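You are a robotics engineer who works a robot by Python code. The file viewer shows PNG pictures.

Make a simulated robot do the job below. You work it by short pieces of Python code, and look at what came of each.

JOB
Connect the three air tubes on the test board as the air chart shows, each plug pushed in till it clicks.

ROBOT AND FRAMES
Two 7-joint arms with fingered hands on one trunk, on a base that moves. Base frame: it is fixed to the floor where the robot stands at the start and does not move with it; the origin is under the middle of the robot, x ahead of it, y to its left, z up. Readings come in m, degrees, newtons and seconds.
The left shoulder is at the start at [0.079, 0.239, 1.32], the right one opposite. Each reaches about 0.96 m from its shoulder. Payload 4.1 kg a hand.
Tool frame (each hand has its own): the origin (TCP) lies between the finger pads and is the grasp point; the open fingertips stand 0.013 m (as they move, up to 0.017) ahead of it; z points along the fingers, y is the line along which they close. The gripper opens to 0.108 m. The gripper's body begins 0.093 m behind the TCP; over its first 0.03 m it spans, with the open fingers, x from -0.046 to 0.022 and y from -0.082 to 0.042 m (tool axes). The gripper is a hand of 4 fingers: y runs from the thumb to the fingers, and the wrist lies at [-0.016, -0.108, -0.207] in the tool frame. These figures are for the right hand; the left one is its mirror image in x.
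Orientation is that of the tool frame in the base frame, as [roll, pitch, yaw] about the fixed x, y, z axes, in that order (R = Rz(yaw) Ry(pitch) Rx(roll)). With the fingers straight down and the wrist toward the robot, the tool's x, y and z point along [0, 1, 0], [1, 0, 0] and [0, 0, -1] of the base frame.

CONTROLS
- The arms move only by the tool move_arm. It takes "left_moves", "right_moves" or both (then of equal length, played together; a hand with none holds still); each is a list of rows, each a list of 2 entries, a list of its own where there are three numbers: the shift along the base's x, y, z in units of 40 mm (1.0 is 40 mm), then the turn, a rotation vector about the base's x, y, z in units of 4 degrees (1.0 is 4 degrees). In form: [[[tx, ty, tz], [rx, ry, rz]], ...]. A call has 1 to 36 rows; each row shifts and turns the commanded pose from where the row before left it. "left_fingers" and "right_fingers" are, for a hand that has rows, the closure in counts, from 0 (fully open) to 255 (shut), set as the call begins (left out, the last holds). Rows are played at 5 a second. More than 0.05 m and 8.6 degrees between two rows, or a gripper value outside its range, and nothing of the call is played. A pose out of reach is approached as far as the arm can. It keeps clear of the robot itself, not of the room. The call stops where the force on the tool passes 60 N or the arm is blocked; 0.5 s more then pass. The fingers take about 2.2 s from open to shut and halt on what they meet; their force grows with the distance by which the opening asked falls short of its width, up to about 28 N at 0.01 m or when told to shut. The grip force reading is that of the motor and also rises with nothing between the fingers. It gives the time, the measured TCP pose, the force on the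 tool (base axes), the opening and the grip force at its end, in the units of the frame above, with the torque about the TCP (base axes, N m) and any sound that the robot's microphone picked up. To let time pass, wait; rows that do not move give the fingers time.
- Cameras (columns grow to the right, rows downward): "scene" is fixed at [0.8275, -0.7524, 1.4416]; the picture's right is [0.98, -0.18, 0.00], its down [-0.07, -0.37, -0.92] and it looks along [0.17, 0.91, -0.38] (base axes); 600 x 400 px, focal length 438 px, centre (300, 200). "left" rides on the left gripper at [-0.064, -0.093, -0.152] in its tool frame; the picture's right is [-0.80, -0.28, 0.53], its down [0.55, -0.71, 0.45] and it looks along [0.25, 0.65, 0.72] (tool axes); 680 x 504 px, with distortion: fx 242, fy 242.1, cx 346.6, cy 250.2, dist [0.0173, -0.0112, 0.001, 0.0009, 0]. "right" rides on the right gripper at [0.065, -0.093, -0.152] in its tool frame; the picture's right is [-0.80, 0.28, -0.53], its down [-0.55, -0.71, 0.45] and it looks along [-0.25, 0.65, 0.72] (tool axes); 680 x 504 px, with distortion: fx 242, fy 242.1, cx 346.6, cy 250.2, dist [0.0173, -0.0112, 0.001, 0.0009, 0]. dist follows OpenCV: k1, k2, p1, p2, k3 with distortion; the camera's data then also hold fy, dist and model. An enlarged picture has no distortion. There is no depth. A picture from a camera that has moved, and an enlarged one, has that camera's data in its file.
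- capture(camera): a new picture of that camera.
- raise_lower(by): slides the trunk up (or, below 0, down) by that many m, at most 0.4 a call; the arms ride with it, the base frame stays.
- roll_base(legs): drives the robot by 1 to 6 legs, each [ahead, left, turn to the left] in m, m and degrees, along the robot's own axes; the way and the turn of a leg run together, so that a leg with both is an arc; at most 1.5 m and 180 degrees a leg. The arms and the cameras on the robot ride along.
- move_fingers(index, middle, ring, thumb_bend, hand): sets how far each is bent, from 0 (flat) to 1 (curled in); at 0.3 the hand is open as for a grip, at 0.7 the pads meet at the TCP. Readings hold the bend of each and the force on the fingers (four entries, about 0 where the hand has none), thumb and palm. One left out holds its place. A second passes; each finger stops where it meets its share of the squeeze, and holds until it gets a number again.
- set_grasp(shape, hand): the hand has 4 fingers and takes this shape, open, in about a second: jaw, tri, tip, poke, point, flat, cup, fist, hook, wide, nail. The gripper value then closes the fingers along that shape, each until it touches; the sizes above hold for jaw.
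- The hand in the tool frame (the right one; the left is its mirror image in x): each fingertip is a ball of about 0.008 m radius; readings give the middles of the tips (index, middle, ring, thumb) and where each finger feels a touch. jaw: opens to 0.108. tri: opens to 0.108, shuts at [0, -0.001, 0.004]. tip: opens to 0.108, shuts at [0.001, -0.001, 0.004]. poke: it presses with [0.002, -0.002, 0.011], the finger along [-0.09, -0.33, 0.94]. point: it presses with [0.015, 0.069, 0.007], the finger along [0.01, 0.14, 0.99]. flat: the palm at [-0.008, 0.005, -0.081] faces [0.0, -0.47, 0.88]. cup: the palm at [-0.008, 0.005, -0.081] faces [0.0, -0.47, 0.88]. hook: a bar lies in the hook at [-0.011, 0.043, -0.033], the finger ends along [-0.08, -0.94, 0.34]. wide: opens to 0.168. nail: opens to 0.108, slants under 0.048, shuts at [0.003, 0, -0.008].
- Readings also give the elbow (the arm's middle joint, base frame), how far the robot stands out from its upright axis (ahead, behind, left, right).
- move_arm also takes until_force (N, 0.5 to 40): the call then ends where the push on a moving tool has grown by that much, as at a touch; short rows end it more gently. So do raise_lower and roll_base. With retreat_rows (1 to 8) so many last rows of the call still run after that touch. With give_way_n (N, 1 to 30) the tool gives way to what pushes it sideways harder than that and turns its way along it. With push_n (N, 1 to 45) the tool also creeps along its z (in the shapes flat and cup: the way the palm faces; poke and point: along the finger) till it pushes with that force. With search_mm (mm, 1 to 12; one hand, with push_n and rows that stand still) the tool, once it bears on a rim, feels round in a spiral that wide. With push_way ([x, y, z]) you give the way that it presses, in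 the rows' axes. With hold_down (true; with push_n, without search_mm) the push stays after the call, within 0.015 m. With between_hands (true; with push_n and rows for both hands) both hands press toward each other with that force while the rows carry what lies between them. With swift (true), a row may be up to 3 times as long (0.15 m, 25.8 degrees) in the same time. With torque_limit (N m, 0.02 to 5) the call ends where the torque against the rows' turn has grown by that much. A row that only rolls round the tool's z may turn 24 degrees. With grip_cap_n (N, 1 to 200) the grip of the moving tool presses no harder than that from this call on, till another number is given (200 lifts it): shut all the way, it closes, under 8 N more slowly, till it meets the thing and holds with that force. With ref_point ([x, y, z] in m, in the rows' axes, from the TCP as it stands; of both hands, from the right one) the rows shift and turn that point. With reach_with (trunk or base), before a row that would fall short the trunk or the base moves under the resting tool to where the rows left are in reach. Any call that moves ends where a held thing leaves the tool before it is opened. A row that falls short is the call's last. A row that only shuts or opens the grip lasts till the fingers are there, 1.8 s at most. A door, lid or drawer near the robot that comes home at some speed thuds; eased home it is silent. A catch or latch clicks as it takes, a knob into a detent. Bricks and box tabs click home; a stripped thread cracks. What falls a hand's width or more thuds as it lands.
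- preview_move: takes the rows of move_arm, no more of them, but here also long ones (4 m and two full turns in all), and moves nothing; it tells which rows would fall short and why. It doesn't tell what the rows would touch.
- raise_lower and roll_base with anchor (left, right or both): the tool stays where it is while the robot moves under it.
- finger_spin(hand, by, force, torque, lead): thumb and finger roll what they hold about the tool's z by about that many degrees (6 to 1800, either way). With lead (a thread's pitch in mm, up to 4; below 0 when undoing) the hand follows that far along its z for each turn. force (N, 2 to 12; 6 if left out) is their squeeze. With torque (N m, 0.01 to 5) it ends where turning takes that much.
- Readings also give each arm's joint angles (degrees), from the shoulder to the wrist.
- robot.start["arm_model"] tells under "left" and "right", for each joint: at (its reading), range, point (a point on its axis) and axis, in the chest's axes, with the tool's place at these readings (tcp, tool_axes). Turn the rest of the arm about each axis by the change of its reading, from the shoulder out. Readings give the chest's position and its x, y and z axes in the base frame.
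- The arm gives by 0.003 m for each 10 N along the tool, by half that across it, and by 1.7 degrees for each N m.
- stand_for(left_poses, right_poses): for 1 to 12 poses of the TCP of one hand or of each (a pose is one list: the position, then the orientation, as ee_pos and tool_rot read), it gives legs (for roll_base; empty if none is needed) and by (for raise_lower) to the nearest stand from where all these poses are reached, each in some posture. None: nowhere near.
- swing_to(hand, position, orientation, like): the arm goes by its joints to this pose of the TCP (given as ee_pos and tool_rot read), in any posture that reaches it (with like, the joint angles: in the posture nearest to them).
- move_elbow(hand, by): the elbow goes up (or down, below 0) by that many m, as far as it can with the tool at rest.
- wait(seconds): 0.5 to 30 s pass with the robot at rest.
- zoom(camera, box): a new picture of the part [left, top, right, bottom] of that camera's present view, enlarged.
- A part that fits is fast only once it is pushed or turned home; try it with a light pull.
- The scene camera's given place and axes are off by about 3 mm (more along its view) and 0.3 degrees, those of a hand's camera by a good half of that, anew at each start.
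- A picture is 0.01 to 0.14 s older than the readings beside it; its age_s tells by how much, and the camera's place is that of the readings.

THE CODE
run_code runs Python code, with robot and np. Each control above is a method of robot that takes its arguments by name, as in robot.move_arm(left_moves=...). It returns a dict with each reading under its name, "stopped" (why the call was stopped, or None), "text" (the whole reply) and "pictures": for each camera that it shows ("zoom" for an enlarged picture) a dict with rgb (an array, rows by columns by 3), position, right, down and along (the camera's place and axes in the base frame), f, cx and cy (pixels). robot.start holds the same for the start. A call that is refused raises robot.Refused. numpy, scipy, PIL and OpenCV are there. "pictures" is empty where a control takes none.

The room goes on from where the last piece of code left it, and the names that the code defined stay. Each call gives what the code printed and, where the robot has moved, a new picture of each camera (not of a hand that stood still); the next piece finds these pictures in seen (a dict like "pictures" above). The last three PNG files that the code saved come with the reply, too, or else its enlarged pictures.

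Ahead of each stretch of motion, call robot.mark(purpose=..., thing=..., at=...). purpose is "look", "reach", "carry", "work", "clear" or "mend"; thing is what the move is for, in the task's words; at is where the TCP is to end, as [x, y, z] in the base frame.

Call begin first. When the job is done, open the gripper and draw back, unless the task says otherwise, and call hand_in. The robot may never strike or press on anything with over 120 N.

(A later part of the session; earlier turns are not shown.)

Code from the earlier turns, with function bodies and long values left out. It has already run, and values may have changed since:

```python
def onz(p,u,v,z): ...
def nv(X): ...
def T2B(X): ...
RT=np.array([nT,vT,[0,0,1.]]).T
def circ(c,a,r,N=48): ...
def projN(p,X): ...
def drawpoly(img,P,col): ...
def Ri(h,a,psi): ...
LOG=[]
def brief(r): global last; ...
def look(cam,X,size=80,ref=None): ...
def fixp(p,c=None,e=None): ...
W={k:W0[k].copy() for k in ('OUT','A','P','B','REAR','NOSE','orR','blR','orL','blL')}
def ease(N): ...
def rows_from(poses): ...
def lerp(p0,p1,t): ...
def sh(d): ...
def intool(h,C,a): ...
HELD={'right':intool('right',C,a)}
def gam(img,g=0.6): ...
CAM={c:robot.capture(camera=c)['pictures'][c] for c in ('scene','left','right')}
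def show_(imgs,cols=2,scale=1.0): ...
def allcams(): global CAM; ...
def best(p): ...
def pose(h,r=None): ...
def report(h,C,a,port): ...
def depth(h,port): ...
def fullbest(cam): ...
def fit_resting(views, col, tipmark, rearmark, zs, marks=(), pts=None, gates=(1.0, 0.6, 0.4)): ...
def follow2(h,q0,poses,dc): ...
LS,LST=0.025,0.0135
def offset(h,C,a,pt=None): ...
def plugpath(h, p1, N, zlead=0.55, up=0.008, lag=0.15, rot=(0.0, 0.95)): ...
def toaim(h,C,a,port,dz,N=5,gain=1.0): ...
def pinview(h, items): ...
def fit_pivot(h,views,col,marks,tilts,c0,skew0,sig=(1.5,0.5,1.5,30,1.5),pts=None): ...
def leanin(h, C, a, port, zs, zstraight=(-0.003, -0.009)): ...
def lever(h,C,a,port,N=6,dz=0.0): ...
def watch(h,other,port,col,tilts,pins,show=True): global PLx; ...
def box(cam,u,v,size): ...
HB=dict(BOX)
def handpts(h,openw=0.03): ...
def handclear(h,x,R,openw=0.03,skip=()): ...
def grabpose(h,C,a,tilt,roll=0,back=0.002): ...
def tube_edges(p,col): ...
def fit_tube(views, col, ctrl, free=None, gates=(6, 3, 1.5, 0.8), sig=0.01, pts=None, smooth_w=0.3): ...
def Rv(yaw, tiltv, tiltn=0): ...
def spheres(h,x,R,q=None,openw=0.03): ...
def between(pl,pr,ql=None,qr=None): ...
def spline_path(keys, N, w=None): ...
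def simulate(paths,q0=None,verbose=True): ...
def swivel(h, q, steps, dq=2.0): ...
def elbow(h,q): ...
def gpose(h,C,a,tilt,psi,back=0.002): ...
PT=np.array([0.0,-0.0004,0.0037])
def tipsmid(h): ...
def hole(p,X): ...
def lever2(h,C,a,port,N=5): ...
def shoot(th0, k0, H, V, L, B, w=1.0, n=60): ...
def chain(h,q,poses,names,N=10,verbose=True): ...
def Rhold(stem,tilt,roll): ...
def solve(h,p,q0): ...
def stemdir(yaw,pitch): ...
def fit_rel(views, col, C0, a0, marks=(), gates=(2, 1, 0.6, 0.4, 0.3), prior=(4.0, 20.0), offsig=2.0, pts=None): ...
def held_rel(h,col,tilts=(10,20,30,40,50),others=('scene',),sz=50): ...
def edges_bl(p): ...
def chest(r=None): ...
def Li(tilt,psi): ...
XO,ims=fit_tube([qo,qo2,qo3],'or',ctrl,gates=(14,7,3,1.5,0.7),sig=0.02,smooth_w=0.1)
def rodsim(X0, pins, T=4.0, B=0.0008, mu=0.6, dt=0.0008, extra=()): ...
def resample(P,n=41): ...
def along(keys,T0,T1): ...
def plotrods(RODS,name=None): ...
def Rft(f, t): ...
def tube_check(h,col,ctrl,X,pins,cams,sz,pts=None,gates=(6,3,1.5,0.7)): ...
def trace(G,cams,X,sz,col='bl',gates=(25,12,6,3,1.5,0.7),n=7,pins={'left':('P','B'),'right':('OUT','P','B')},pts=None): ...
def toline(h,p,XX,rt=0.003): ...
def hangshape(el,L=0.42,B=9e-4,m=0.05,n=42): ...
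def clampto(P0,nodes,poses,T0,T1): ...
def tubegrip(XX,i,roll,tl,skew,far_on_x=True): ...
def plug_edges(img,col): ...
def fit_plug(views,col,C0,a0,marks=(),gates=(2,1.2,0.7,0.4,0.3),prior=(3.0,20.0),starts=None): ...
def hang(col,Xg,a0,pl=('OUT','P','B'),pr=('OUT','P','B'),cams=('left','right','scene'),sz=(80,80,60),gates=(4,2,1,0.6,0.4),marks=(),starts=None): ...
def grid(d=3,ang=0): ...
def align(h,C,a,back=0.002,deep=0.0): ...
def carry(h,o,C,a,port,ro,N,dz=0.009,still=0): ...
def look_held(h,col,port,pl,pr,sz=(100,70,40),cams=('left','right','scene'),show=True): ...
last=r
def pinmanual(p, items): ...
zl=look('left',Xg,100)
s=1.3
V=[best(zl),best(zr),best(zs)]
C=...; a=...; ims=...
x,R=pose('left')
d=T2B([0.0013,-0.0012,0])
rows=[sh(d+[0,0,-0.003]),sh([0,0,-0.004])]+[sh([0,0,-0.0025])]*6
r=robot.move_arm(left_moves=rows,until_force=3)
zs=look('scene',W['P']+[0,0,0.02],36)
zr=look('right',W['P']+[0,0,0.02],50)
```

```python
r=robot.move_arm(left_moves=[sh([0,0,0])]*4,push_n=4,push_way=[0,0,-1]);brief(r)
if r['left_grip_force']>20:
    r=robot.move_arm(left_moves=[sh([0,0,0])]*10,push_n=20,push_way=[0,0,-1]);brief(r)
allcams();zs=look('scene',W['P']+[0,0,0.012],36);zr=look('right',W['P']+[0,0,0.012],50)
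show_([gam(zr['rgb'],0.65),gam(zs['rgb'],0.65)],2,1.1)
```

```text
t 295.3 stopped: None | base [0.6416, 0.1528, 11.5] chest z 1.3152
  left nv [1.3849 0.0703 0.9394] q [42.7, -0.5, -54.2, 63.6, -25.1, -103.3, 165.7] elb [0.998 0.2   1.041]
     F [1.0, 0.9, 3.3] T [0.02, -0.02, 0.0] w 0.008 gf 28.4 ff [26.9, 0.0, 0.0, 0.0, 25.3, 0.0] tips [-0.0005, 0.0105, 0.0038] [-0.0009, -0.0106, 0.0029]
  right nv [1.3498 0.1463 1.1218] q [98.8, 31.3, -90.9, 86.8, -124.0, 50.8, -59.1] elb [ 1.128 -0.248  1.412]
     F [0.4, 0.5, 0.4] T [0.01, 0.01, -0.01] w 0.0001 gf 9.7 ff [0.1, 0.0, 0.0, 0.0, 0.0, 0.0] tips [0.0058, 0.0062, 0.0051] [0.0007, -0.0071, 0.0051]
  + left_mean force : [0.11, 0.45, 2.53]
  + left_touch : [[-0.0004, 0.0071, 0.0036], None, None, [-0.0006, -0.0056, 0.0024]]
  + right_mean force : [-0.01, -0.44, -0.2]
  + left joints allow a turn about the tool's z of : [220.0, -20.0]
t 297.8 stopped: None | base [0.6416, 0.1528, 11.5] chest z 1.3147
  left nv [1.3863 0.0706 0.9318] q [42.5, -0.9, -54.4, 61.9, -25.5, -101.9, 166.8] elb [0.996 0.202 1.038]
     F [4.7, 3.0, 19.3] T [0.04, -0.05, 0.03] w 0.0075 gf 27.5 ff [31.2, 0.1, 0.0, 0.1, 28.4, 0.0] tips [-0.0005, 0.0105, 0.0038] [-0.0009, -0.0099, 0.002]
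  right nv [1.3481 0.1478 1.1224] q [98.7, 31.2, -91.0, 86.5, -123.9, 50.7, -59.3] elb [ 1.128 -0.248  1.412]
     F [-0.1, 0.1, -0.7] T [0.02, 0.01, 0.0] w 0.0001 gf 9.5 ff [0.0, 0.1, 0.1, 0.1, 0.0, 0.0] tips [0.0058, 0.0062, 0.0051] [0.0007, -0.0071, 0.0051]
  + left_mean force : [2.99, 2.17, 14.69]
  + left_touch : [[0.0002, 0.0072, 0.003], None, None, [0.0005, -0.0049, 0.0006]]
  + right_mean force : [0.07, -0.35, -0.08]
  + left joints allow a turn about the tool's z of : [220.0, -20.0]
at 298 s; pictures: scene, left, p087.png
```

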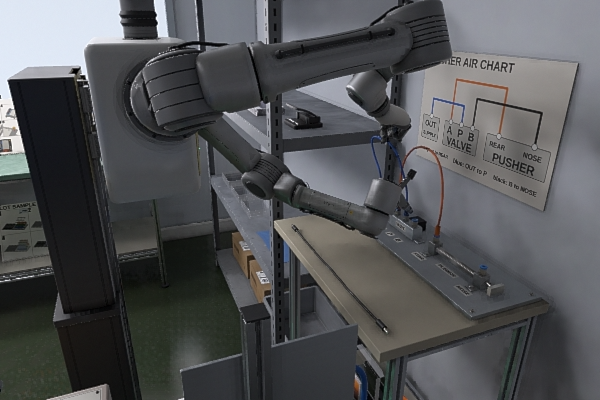

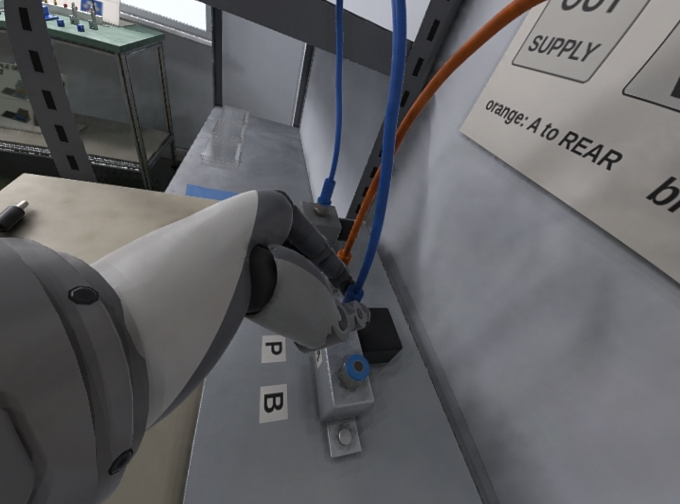

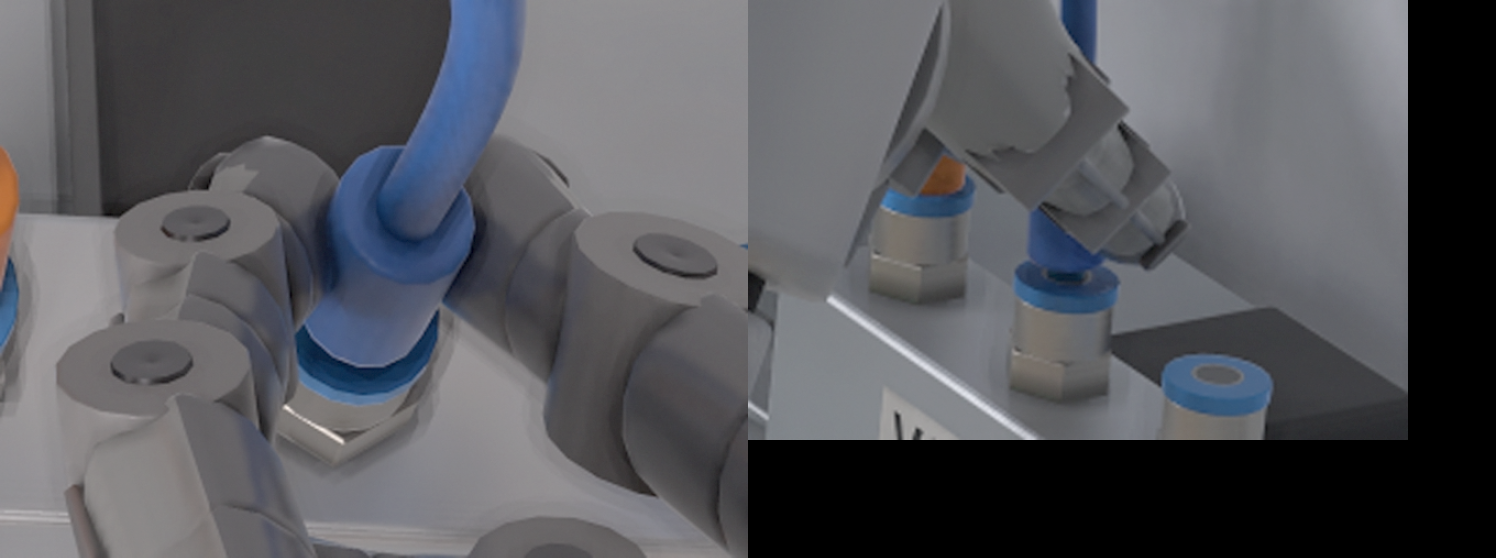

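```python
d=T2B([0.0013,0.0005,0])
r=robot.move_arm(left_moves=[sh(d/2)]*2+[sh([0,0,0])]*6,push_n=23,push_way=[0,0,-1]);brief(r)
allcams();zs=look('scene',W['P']+[0,0,0.012],36);zr=look('right',W['P']+[0,0,0.012],50)
show_([gam(zr['rgb'],0.65),gam(zs['rgb'],0.65)],2,1.1)
```

```text
t 299.9 stopped: None | base [0.6416, 0.1528, 11.5] chest z 1.3147
  left nv [1.3869 0.0688 0.9282] q [42.4, -1.1, -54.5, 60.8, -25.6, -101.2, 167.4] elb [0.997 0.201 1.037]
     F [5.3, 2.8, 21.2] T [0.04, -0.01, 0.02] w 0.0075 gf 28.1 ff [31.3, 0.0, 0.0, 0.1, 28.8, 0.0] tips [-0.0005, 0.0105, 0.0038] [-0.0009, -0.0099, 0.002]
  right nv [1.3481 0.1479 1.1222] q [98.7, 31.2, -91.0, 86.5, -123.9, 50.6, -59.3] elb [ 1.124 -0.25   1.411]
     F [0.6, -0.3, -0.7] T [-0.02, 0.02, 0.0] w 0.0001 gf 9.8 ff [0.0, 0.0, 0.0, 0.0, 0.1, 0.1] tips [0.0058, 0.0062, 0.0051] [0.0002, -0.0077, 0.0053]
  + left_mean force : [3.12, 2.43, 20.07]
  + left_touch : [[-0.0008, 0.0064, 0.0028], None, None, [-0.0002, -0.0052, 0.0006]]
  + right_mean force : [0.23, -0.4, -0.6]
  + left joints allow a turn about the tool's z of : [220.0, -20.0]
  + heard : snap
at 300 s; pictures: scene, left, p088.png
```

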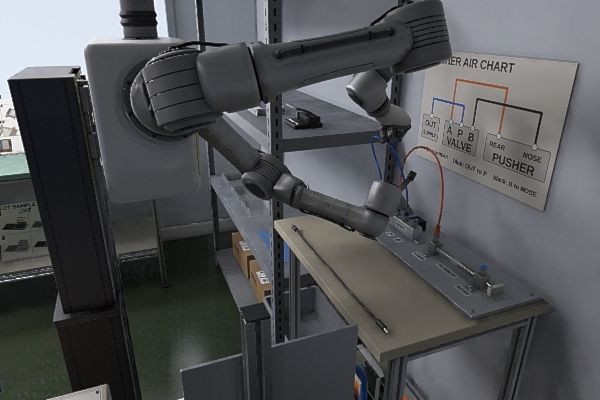

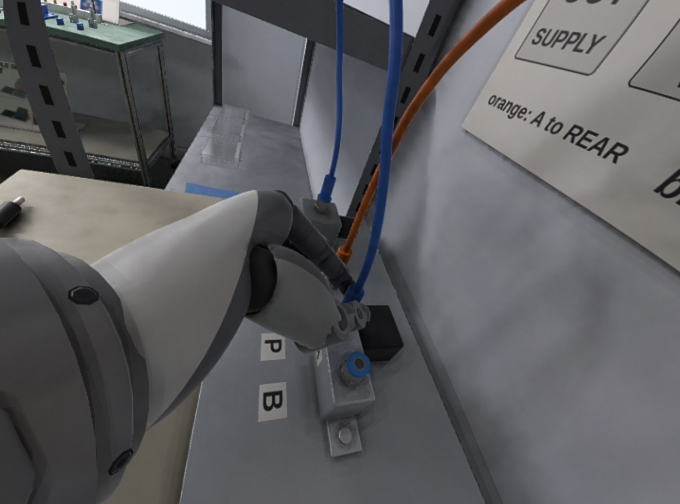

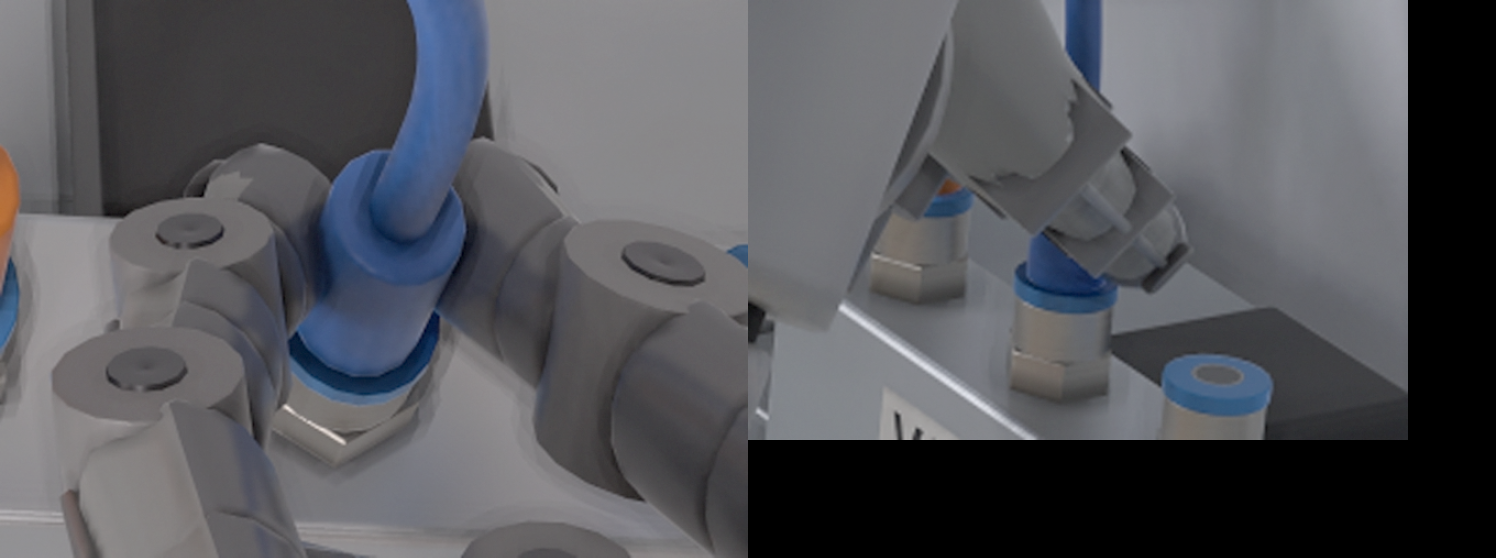

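```python
x,R=pose('left')
robot.mark(purpose='work',thing='blue tube: light pull on the plug in P',at=[float(v) for v in x+[0,0,0.004]])
r=robot.move_arm(left_moves=[sh([0,0,0.0021])]*7+[sh([0,0,0])]*2);brief(r)
allcams();zs=look('scene',W['P']+[0,0,0.012],36)
show_([gam(zs['rgb'],0.65),gam(CAM['scene']['rgb'],0.7)],2,1.1)
```

```text
t 302.2 stopped: None | base [0.6415, 0.1528, 11.5] chest z 1.3138
  left nv [1.3866 0.07   0.9305] q [42.2, -1.0, -53.6, 62.5, -25.7, -102.1, 165.9] elb [0.996 0.201 1.038]
     F [-0.3, -0.7, -11.3] T [-0.01, 0.01, -0.04] w 0.0065 gf 28.2 ff [22.8, 0.0, 0.1, 0.0, 22.9, 0.0] tips [-0.0005, 0.0105, 0.0038] [-0.0009, -0.0099, 0.002]
  right nv [1.3503 0.1457 1.1219] q [98.9, 31.4, -90.9, 87.0, -124.1, 50.9, -59.0] elb [ 1.128 -0.249  1.41 ]
     F [0.0, 0.0, -1.0] T [0.02, 0.02, 0.01] w 0.0001 gf 9.6 ff [0.1, 0.0, 0.0, 0.1, 0.0, 0.1] tips [0.0058, 0.0062, 0.0051] [0.0002, -0.0077, 0.0053]
  + left_mean force : [-0.38, -0.51, -10.01]
  + left_touch : [[0.0002, 0.0066, 0.0029], None, None, [0.0005, -0.0049, 0.0009]]
  + right_mean force : [0.03, -0.22, -0.31]
  + left joints allow a turn about the tool's z of : [220.0, -20.0]
at 302 s; pictures: scene, p089.png
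```

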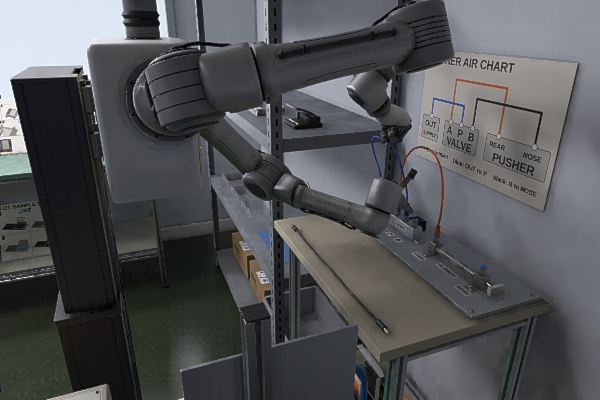

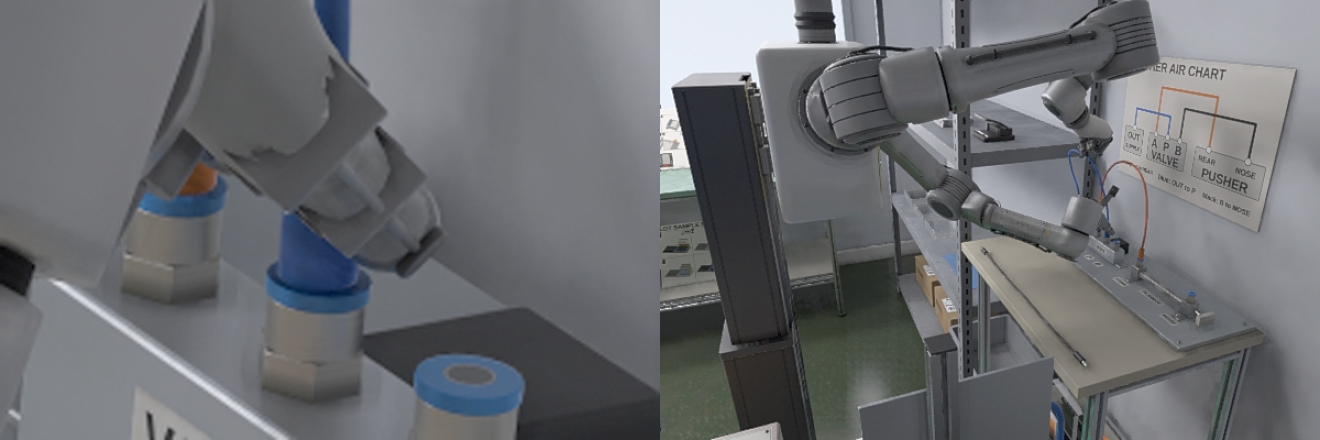

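```python
qL=np.array(last['left_joint angles']);qR=np.array(last['right_joint angles'])
def insp(h,port,tilt,psi,dz=0.0):
    R=RT@Ri(h,tilt,psi);return (W[port]+[0,0,0.0145+dz]-R@PT,R)
print('left: B then NOSE')
pB=insp('left','B',38,-5)
for psi in (30,45,60,75):
    pN=insp('left','NOSE',38,psi);mid=(T2B([1.30,-0.1,0.98]),lerp(pB,pN,0.5)[1])
    print('psi',psi);chain('left',qL,[pose('left'),pB,mid,pN],['B','mid','NOSE'])
    pv=robot.preview_move(left_moves=rows_from([pose('left'),pB,mid,pN]));print(pv['text'][:330].replace('\n',' | '))
print('right pick')
for tv in (0,10,20):
    R=Rv(0,tv);pk=(T2B([1.095,-0.03,0.857])-R@PT,R);up=(T2B([1.2,0.05,1.12]),Rv(-7,20))
    chain('right',qR,[pose('right'),up,(pk[0]+[0,0,0.06],R),pk],['up','over','pick'])
    pv=robot.preview_move(right_moves=rows_from([pose('right'),up,(pk[0]+[0,0,0.06],R),pk]));print(pv['text'][:330].replace('\n',' | '))
print(HB)
```

```text
left: B then NOSE
psi 30
B        [  45.   -6.  -54.   56.  -25. -102.  168.] elb [1.   0.16 1.05] wr [ 1.22 -0.09  1.05] arm (0.073, 'rpost') hand (0.006, 'ports')
mid      [  42.  -11.  -63.   71.  -28. -107.  159.] elb [0.98 0.13 1.04] wr [ 1.11 -0.17  1.09] arm (0.109, 'rpost') hand (0.079, 'rear')
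   short left 0.0065 [ 65. -23. -87.  28.   5. -71. 172.]
NOSE     [ 65. -23. -87.  28.   5. -71. 172.] elb [1.   0.03 1.14] wr [ 1.18 -0.25  1.04] arm (0.113, 'table') hand (0.005, 'nose')
left hand would fall short: row 3 (row 3: the arm would meet the robot's body; short by 0.041 m and 4.0 degrees; the last pose is in reach with the trunk moved by -0.15 m; with reach_with the robot looks for a place from which the rows are in reach) | left fingertips at the last pose, as now bent (base frame): [[1.41, 0.046, 0.93]
psi 45
B        [  45.   -6.  -54.   56.  -25. -102.  168.] elb [1.   0.16 1.05] wr [ 1.22 -0.09  1.05] arm (0.073, 'rpost') hand (0.006, 'ports')
mid      [  41.   -7.  -64.   77.  -28. -103.  154.] elb [0.98 0.16 1.03] wr [ 1.1  -0.14  1.09] arm (0.108, 'rpost') hand (0.078, 'rear')
NOSE     [ 55. -15. -70.  42. -17. -62. 157.] elb [1.01 0.09 1.09] wr [ 1.19 -0.19  1.04] arm (0.111, 'table') hand (0.005, 'nose')
every row is in reach | left fingertips at the last pose, as now bent (base frame): [[1.413, 0.045, 0.93], [1.355, 0.066, 0.964], [1.341, 0.075, 0.954], [1.4, 0.028, 0.931]]
psi 60
B        [  45.   -6.  -54.   56.  -25. -102.  168.] elb [1.   0.16 1.05] wr [ 1.22 -0.09  1.05] arm (0.073, 'rpost') hand (0.006, 'ports')
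mid      [ 40.  -3. -65.  83. -26. -98. 151.] elb [0.98 0.19 1.02] wr [ 1.1  -0.12  1.09] arm (0.09, 'rpost') hand (0.076, 'rear')
NOSE     [ 54.  -7. -71.  52. -13. -50. 147.] elb [1.03 0.14 1.08] wr [ 1.2  -0.14  1.04] arm (0.087, 'rpost') hand (0.005, 'nose')
every row is in reach | left fingertips at the last pose, as now bent (base frame): [[1.415, 0.042, 0.93], [1.365, 0.078, 0.964], [1.353, 0.09, 0.954], [1.398, 0.03, 0.931]]
psi 75
B        [  45.   -6.  -54.   56.  -25. -102.  168.] elb [1.   0.16 1.05] wr [ 1.22 -0.09  1.05] arm (0.073, 'rpost') hand (0.006, 'ports')
mid      [ 39.   2. -66.  88. -24. -92. 147.] elb [0.98 0.22 1.02] wr [ 1.1  -0.09  1.09] arm (0.065, 'rpost') hand (0.075, 'rear')
NOSE     [ 55.  -1. -72.  55.  -5. -35. 137.] elb [1.05 0.18 1.09] wr [ 1.24 -0.1   1.04] arm (0.05, 'rpost') hand (0.006, 'nose')
every row is in reach | left fingertips at the last pose, as now bent (base frame): [[1.416, 0.04, 0.93], [1.377, 0.087, 0.964], [1.369, 0.102, 0.954], [1.397, 0.032, 0.931]]
right pick
up       [ 105.   44.  -95.  118. -122.   63.  -56.] elb [ 1.1  -0.31  1.47] wr [ 1.08 -0.02  1.31] arm (0.202, 'wall') hand (0.24, 'rpost')
over     [  91.   28. -111.  127. -142.   81.  -48.] elb [ 1.14 -0.25  1.34] wr [ 0.99 -0.05  1.13] arm (0.182, 'table') hand (0.059, 'table')
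pick     [  85.   25. -114.  121. -149.   80.  -47.] elb [ 1.14 -0.24  1.29] wr [ 0.99 -0.05  1.07] arm (0.123, 'table') hand (-0.001, 'table')
right hand would fall short: row 2, 3 (row 2: the arm would meet the other arm; short by 0.157 m and 14.0 degrees; another posture of the arm reaches the last pose; with reach_with the robot looks for a place from which the rows are in reach) | right fingertips at the last pose, as now bent (base frame): [[1.084, 0.192, 0.856], [1
up       [ 105.   44.  -95.  118. -122.   63.  -56.] elb [ 1.1  -0.31  1.47] wr [ 1.08 -0.02  1.31] arm (0.202, 'wall') hand (0.24, 'rpost')
over     [  87.   36. -109.  131. -152.   76.  -45.] elb [ 1.13 -0.31  1.33] wr [ 0.99 -0.08  1.12] arm (0.176, 'table') hand (0.059, 'table')
pick     [  80.   32. -113.  125. -159.   75.  -44.] elb [ 1.12 -0.3   1.28] wr [ 0.99 -0.08  1.06] arm (0.117, 'table') hand (-0.001, 'table')
right hand would fall short: row 2, 3 (row 2: the arm would meet the other arm; short by 0.157 m and 8.0 degrees; another posture of the arm reaches the last pose; with reach_with the robot looks for a place from which the rows are in reach) | right fingertips at the last pose, as now bent (base frame): [[1.084, 0.192, 0.857], [1.
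up       [ 105.   44.  -95.  118. -122.   63.  -56.] elb [ 1.1  -0.31  1.47] wr [ 1.08 -0.02  1.31] arm (0.202, 'wall') hand (0.24, 'rpost')
over     [  81.   43. -108.  133. -162.   70.  -42.] elb [ 1.11 -0.36  1.31] wr [ 0.99 -0.12  1.11] arm (0.166, 'table') hand (0.059, 'table')
   short right 0.0367 [  25.   46.  -54.  127. -164.   71.  -97.]
   short right 0.0519 [  11.   39.  -39.  126. -164.   72. -115.]
pick     [  11.   39.  -39.  126. -164.   72. -115.] elb [ 0.83 -0.44  1.02] wr [ 0.99 -0.12  1.05] arm (-0.075, 'regul') hand (-0.001, 'table')
right hand would fall short: row 2, 3 (row 2: the arm would meet the other arm; short by 0.157 m and 4.0 degrees; another posture of the arm reaches the last pose; with reach_with the robot looks for a place from which the rows are in reach) | right fingertips at the last pose, as now bent (base frame): [[1.084, 0.192, 0.858], [1.
{'rpost': ([1.06, 0.335, 0], [1.105, 0.38, 2]), 'shelf': ([1.06, 0.335, 1.058], [1.5, 1.2, 1.1]), 'post': ([0.75, -0.505, 0], [0.8, -0.455, 1.12]), 'panel': ([0.66, -0.48, 0], [0.93, -0.455, 1.05]), 'console': ([0.1, -0.6, 0], [0.575, -0.236, 0.93]), 'table': ([1.056, -0.335, 0.8], [1.5, 0.31, 0.848]), 'wall': ([1.51, -2, 0], [2, 2, 2]), 'regul': ([0.73, -0.46, 0.8], [0.97, -0.385, 1.02]), 'board': ([1.285, -0.322, 0.84], [1.487, 0.286, 0.8595]), 'supply': ([1.364, 0.194, 0.85], [1.411, 0.238, 0.908]), 'OUT': ([1.378, 0.207, 0.85], [1.396, 0.224, 0.929]), 'valve': ([1.368, 0.005, 0.85], [1.405, 0.135, 0.894]), 'ports': ([1.378, 0.02, 0.85], [1.395, 0.12, 0.9145]), 'rear': ([1.368, -0.088, 0.85], [1.404, -0.052, 0.9125]), 'nose': ([1.368, -0.258, 0.85], [1.404, -0.222, 0.9125]), 'head': ([1.364, -0.288, 0.85], [1.41, -0.277, 0.888]), 'rpost2': ([1.455, 0.335, 0], [1.5, 0.38, 2])}
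at 302 s; pictures: scene
```

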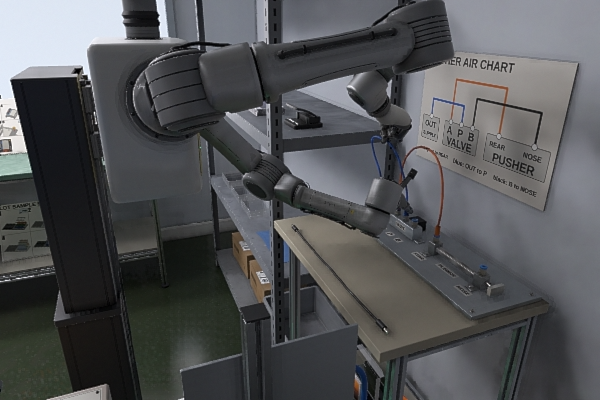

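```python
Z=[look('scene',T2B([1.095,v,0.852]),70) for v in (-0.23,-0.03,0.17)]
show_([gam(z['rgb'],0.8) for z in Z],3,1.0)
```

```text
at 302 s; pictures: p090.png
```

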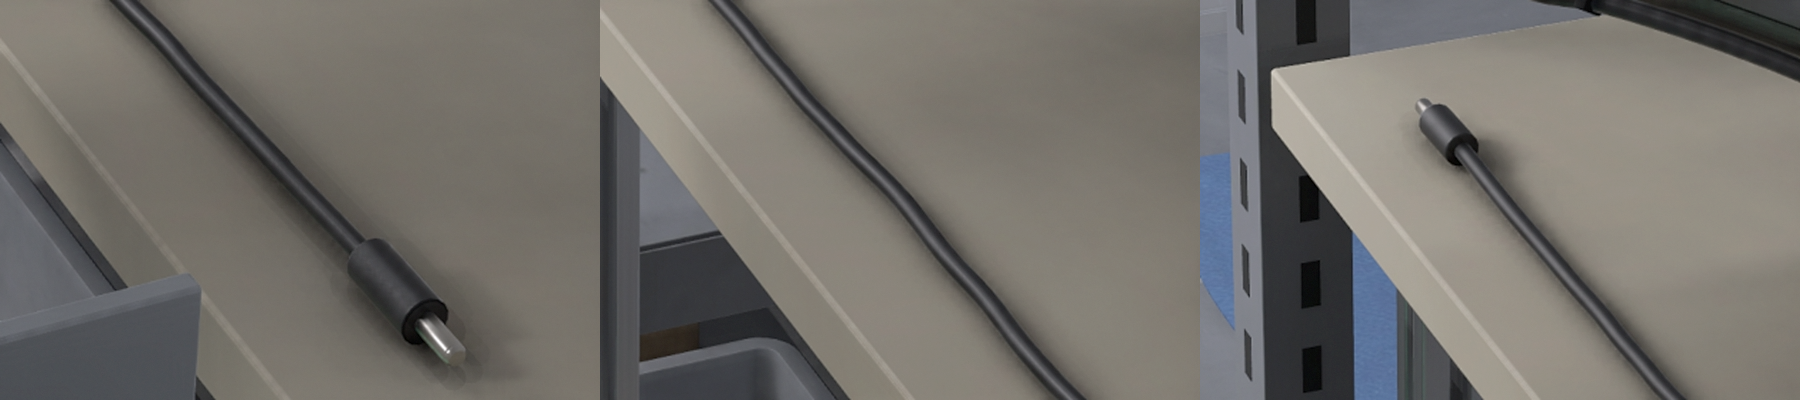

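```python
z=fixp(Z[1]);g=Z[1]['rgb'].astype(float).mean(2)
out=[]
for row in range(10,400,20):
    X0=T2B([1.095,-0.03,0.852]);u0=120+(row)*(470-120)/400
    lo,hi=int(u0-45),int(u0+45);p=g[row,lo:hi];bg=np.median(np.r_[p[:10],p[-10:]]);m=p<bg*0.72
    idx=np.nonzero(m)[0];u=lo+(idx.min()+idx.max())/2+0.5;out.append(nv(onz(z,u,row+0.5,0.852)))
print(np.round(out,4))
RH3=(T2B([1.391,0.13,1.143]),Rv(-12,30))
print('orange clearance',toline('right',RH3,XO),handclear('right',*RH3)[:2])
LW=(T2B([1.27,0.20,0.985]),Li(38,12))
chain('left',qL,[pose('left'),LW],['wait'])
for yaw,tv,tn in ((0,0,0),(-10,0,0),(10,0,0),(0,0,10),(0,0,-10),(0,8,0),(-10,8,0),(0,8,-8)):
    R=Rv(yaw,tv,tn);pk=(T2B([1.095,-0.03,0.857])-R@PT,R);up=(T2B([1.25,0.05,1.15]),Rv(-7,15))
    q=chain('right',qR,[pose('right'),RH3,up,(pk[0]+[0,0,0.06],R),pk],['','up','over','pick'],verbose=False)[-1]
    ql=chain('left',qL,[pose('left'),LW],['wait'],verbose=False)[-1]
    print(yaw,tv,tn,np.round(q),np.round(elbow('right',q),2),between(LW,pk,ql,q))
```

```text
[[ 1.0955  0.0932  0.852 ]
 [ 1.0958  0.0786  0.852 ]
 [ 1.0959  0.0644  0.852 ]
 [ 1.0953  0.0508  0.852 ]
 [ 1.0955  0.0371  0.852 ]
 [ 1.0947  0.024   0.852 ]
 [ 1.0942  0.0111  0.852 ]
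 [ 1.0946 -0.0019  0.852 ]
 [ 1.0956 -0.0149  0.852 ]
 [ 1.096  -0.0274  0.852 ]
 [ 1.0971 -0.04    0.852 ]
 [ 1.0968 -0.0517  0.852 ]
 [ 1.0962 -0.0632  0.852 ]
 [ 1.0953 -0.0743  0.852 ]
 [ 1.0952 -0.0855  0.852 ]
 [ 1.0959 -0.0969  0.852 ]
 [ 1.0955 -0.1076  0.852 ]
 [ 1.0951 -0.1182  0.852 ]
 [ 1.0948 -0.1285  0.852 ]
 [ 1.0948 -0.1388  0.852 ]]
orange clearance 0.026 [(0.064, 'wall', 6), (0.192, 'shelf', 12)]
wait     [  23.   26.  -53.  114.  -28. -103.  147.] elb [0.91 0.4  1.  ] wr [1.08 0.13 1.1 ] arm (0.031, 'rpost') hand (0.075, 'shelf')
0 0 0 [  85.   25. -114.  121. -149.   80.  -47.] [ 1.14 -0.24  1.29] (0.066, 63, 53)
-10 0 0 [  85.   22. -114.  118. -143.   83.  -39.] [ 1.14 -0.23  1.29] (0.048, 63, 53)
10 0 0 [  84.   28. -114.  123. -154.   75.  -55.] [ 1.13 -0.27  1.3 ] (0.085, 63, 53)
0 0 10 [  83.   19. -118.  123. -157.   92.  -39.] [ 1.13 -0.21  1.27] (0.094, 63, 52)
0 0 -10 [  85.   29. -112.  116. -138.   68.  -57.] [ 1.13 -0.27  1.31] (0.042, 63, 53)
0 8 0 [  81.   31. -113.  124. -157.   76.  -45.] [ 1.13 -0.29  1.28] (0.08, 63, 53)
-10 8 0 [  82.   27. -113.  122. -152.   82.  -36.] [ 1.13 -0.27  1.28] (0.063, 63, 53)
0 8 -8 [  82.   34. -110.  120. -148.   66.  -52.] [ 1.12 -0.31  1.29] (0.063, 63, 53)
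at 302 s; pictures: none, as the robot has not moved
```

```python
pr0=pose('right');pl0=pose('left')
PR=[lerp(pr0,RH3,t) for t in ease(6)]
rowsL=[sh([0,0,-0.003]),sh([0,0,-0.0025])]+[sh([0,0,0])]*4
robot.mark(purpose='carry',thing='blue tube: stand the loop over its ports',at=[float(v) for v in RH3[0]])
r=robot.move_arm(left_moves=rowsL,right_moves=rows_from(PR));brief(r)
robot.mark(purpose='clear',thing='blue tube: let go',at=[float(v) for v in RH3[0]])
r=robot.move_arm(left_moves=[sh([0,0,0])]*4,right_moves=[sh([0,0,0])]*4,left_fingers=208,right_fingers=200);brief(r)
```

```text
t 303.9 stopped: None | base [0.6416, 0.1528, 11.5] chest z 1.3156
  left nv [1.3888 0.0697 0.9282] q [42.2, -1.1, -53.7, 61.9, -25.9, -101.6, 166.3] elb [0.996 0.199 1.036]
     F [2.0, 0.2, 3.6] T [0.02, 0.0, -0.05] w 0.0075 gf 27.9 ff [25.0, 0.0, 0.0, 0.0, 24.2, 0.0] tips [-0.0017, 0.011, 0.004] [-0.0002, -0.0096, 0.0019]
  right nv [1.3894 0.1308 1.1418] q [99.5, 31.8, -91.1, 77.5, -113.7, 47.2, -75.5] elb [ 1.125 -0.25   1.422]
     F [-0.3, -1.4, -3.0] T [0.0, 0.01, -0.02] w 0.0001 gf 10.0 ff [0.0, 0.0, 0.0, 0.1, 0.0, 0.0] tips [0.006, 0.005, 0.0051] [0.0002, -0.0077, 0.0053]
  + left_touch : [[0.0, 0.0066, 0.0027], None, None, [0.0004, -0.0031, 0.0003]]
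  + left joints allow a turn about the tool's z of : [240.0, -20.0]
  + right joints allow a turn about the tool's z of : [90.0, -40.0]
t 307.6 stopped: None | base [0.6416, 0.1528, 11.5] chest z 1.3157
  left nv [1.3888 0.0698 0.9284] q [42.2, -1.1, -53.6, 61.9, -25.8, -101.7, 166.1] elb [0.996 0.2   1.038]
     F [0.1, -0.2, 0.2] T [0.0, -0.02, -0.03] w 0.0204 gf 0.1 ff [0.0, 0.0, 0.1, 0.0, 0.0, 0.1] tips [-0.0007, 0.0181, 0.0041] [0.0012, -0.0191, 0.0033]
  right nv [1.389  0.1314 1.1415] q [99.5, 31.8, -91.1, 77.6, -114.0, 47.2, -75.3] elb [ 1.125 -0.25   1.422]
     F [-0.1, -1.5, -2.2] T [0.05, -0.04, 0.01] w 0.0218 gf 0.2 ff [0.1, 0.0, 0.1, 0.1, 0.0, 0.1] tips [-0.0003, 0.0199, 0.0038] [-0.0008, -0.0197, 0.0037]
  + left_mean force : [0.53, -0.04, 0.4]
  + right_mean force : [0.48, -1.24, -3.74]
  + left joints allow a turn about the tool's z of : [230.0, -20.0]
  + right joints allow a turn about the tool's z of : [90.0, -40.0]
at 308 s; pictures: scene, right, left
```

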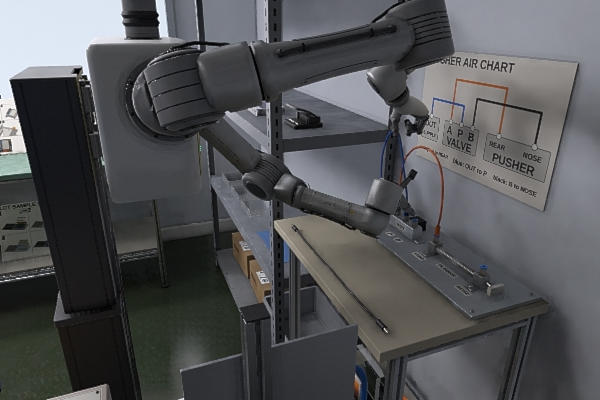

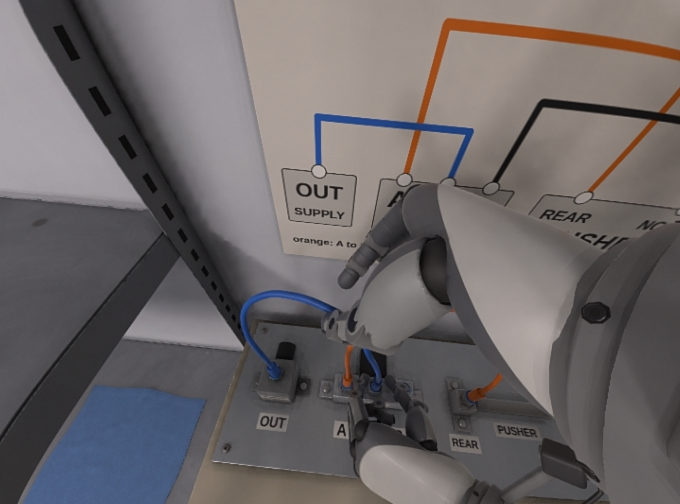

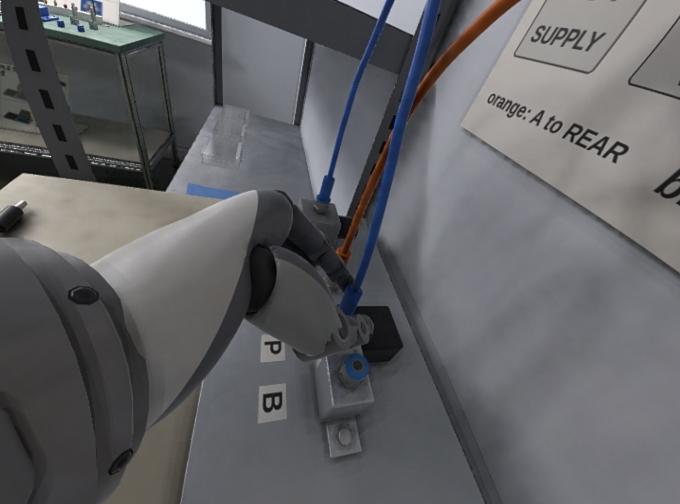

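```python
allcams();x,R=pose('right')
Z=[look('scene',x-[0,0,0.02],70),look('right',x,200)]
show_([gam(z['rgb'],0.65) for z in Z],2,1.3)
```

```text
at 308 s; pictures: p091.png
```

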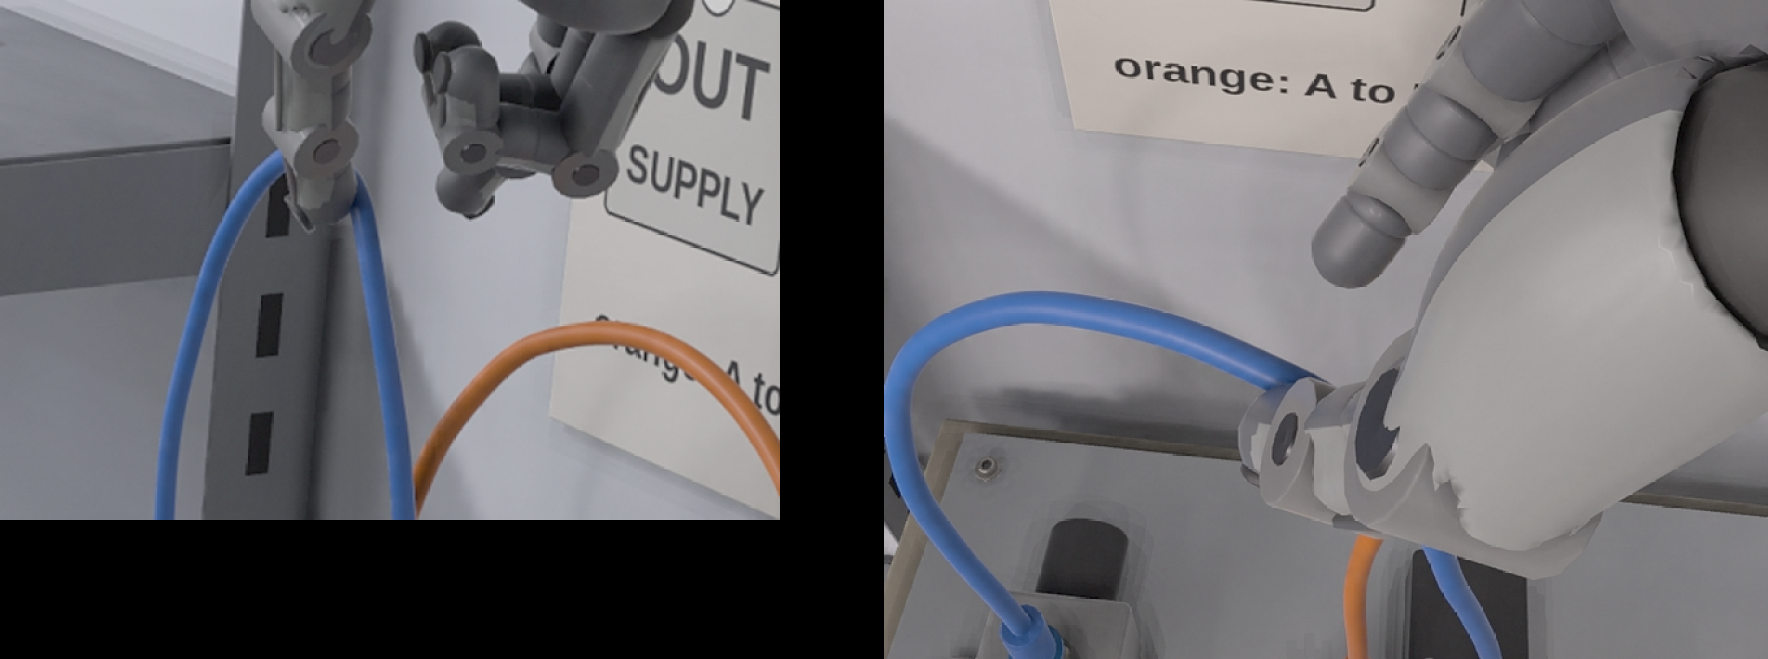

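```python
r=robot.wait(seconds=1.0);brief(r)
allcams();x,R=pose('right')
Z=[look('scene',x-[0,0,0.005],30),look('right',x+R@[0,-0.015,0],90),look('left',x,200)]
show_([gam(z['rgb'],0.65) for z in Z],3,0.95)
```

```text
t 308.6 stopped: None | base [0.6416, 0.1528, 11.5] chest z 1.3156
  left nv [1.3888 0.0697 0.9283] q [42.2, -1.1, -53.6, 61.9, -25.8, -101.7, 166.1] elb [0.996 0.2   1.038]
     F [0.6, 0.2, 0.2] T [-0.02, 0.01, -0.02] w 0.0204 gf 0.0 ff [0.0, 0.1, 0.1, 0.1, 0.0, 0.1] tips [-0.0007, 0.0181, 0.0041] [0.0012, -0.0191, 0.0033]
  right nv [1.3891 0.1313 1.1413] q [99.5, 31.8, -91.1, 77.6, -114.0, 47.2, -75.2] elb [ 1.125 -0.25   1.422]
     F [0.3, -1.7, -3.5] T [0.04, -0.07, 0.02] w 0.0242 gf 0.1 ff [0.0, 0.0, 0.1, 0.0, 0.0, 0.0] tips [-0.0003, 0.0199, 0.0038] [-0.0012, -0.0201, 0.0033]
  + left_mean force : [0.26, 0.12, 0.31]
  + right_mean force : [0.31, -1.16, -3.55]
at 309 s; pictures: scene, p092.png
```

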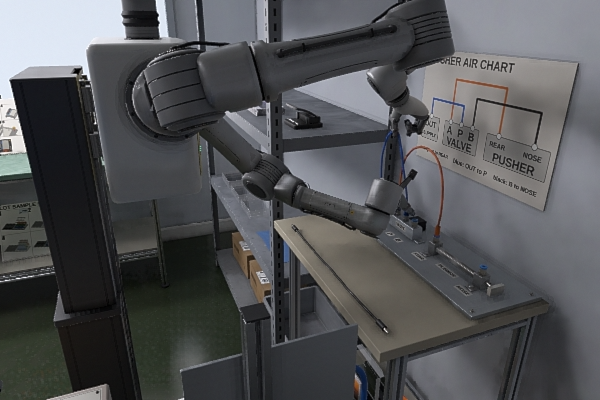

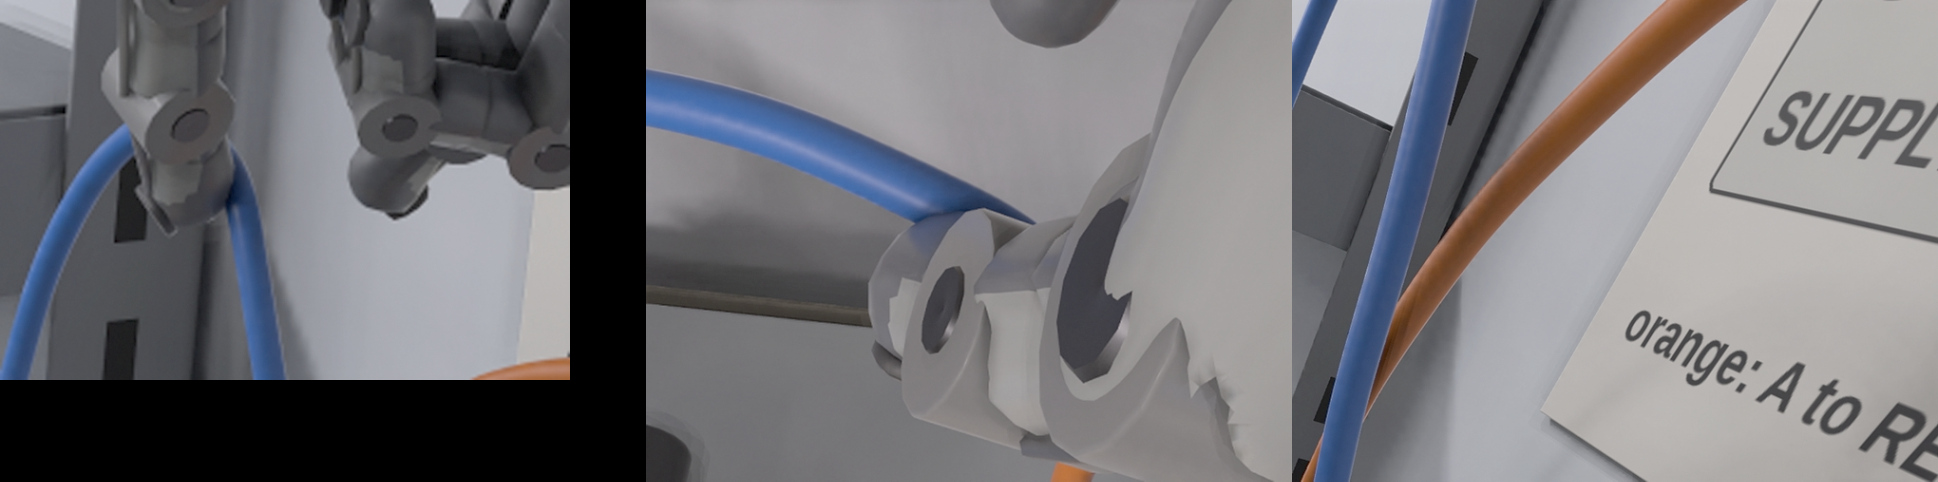

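```python
print([(l['t'],l['left_gripper_width'],l['right_gripper_width']) for l in LOG if 150<l['t']<200])
d=T2B([0.004,-0.002,-0.006])
r=robot.move_arm(right_moves=[sh(d/2)]*2+[sh([0,0,0])]*3,right_fingers=160);brief(r)
allcams();x,R=pose('right')
Z=[look('scene',x-[0,0,0.02],70),look('right',x,200)]
show_([gam(z['rgb'],0.65) for z in Z],2,1.3)
```

```text
[(151.5, 0.0, 0.0058), (158.8, 0.0, 0.0269), (160.1, 0.0, 0.0269), (162.0, 0.0, 0.0), (166.8, 0.0, 0.0), (167.7, 0.1021, 0.0), (170.8, 0.0221, 0.0), (172.1, 0.0063, 0.0), (176.2, 0.0054, 0.0), (183.2, 0.006, 0.0), (184.7, 0.006, 0.0), (187.2, 0.0066, 0.0), (189.3, 0.0059, 0.0), (190.6, 0.0059, 0.0), (199.3, 0.0228, 0.0224)]
t 309.9 stopped: None | base [0.6415, 0.1528, 11.5] chest z 1.3134
  left nv [1.3886 0.0699 0.9285] q [42.2, -1.1, -53.6, 61.8, -25.8, -101.6, 166.1] elb [0.996 0.2   1.038]
     F [0.1, 0.1, 0.2] T [0.03, 0.02, -0.02] w 0.0204 gf 0.0 ff [0.0, 0.0, 0.0, 0.1, 0.1, 0.0] tips [-0.0007, 0.0181, 0.0041] [0.0012, -0.0191, 0.0033]
  right nv [1.3945 0.1292 1.1363] q [99.0, 31.6, -91.2, 76.7, -113.9, 46.6, -76.0] elb [ 1.126 -0.252  1.412]
     F [0.0, -0.9, -0.4] T [-0.04, 0.01, 0.02] w 0.0419 gf 0.3 ff [0.0, 0.1, 0.0, 0.0, 0.1, 0.1] tips [0.0008, 0.0275, 0.0038] [-0.0023, -0.0296, 0.0027]
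  + left_mean force : [-0.07, -0.08, -0.45]
  + right_mean force : [0.2, -0.15, -0.25]
  + right joints allow a turn about the tool's z of : [90.0, -40.0]
at 311 s; pictures: scene, right, p093.png
```

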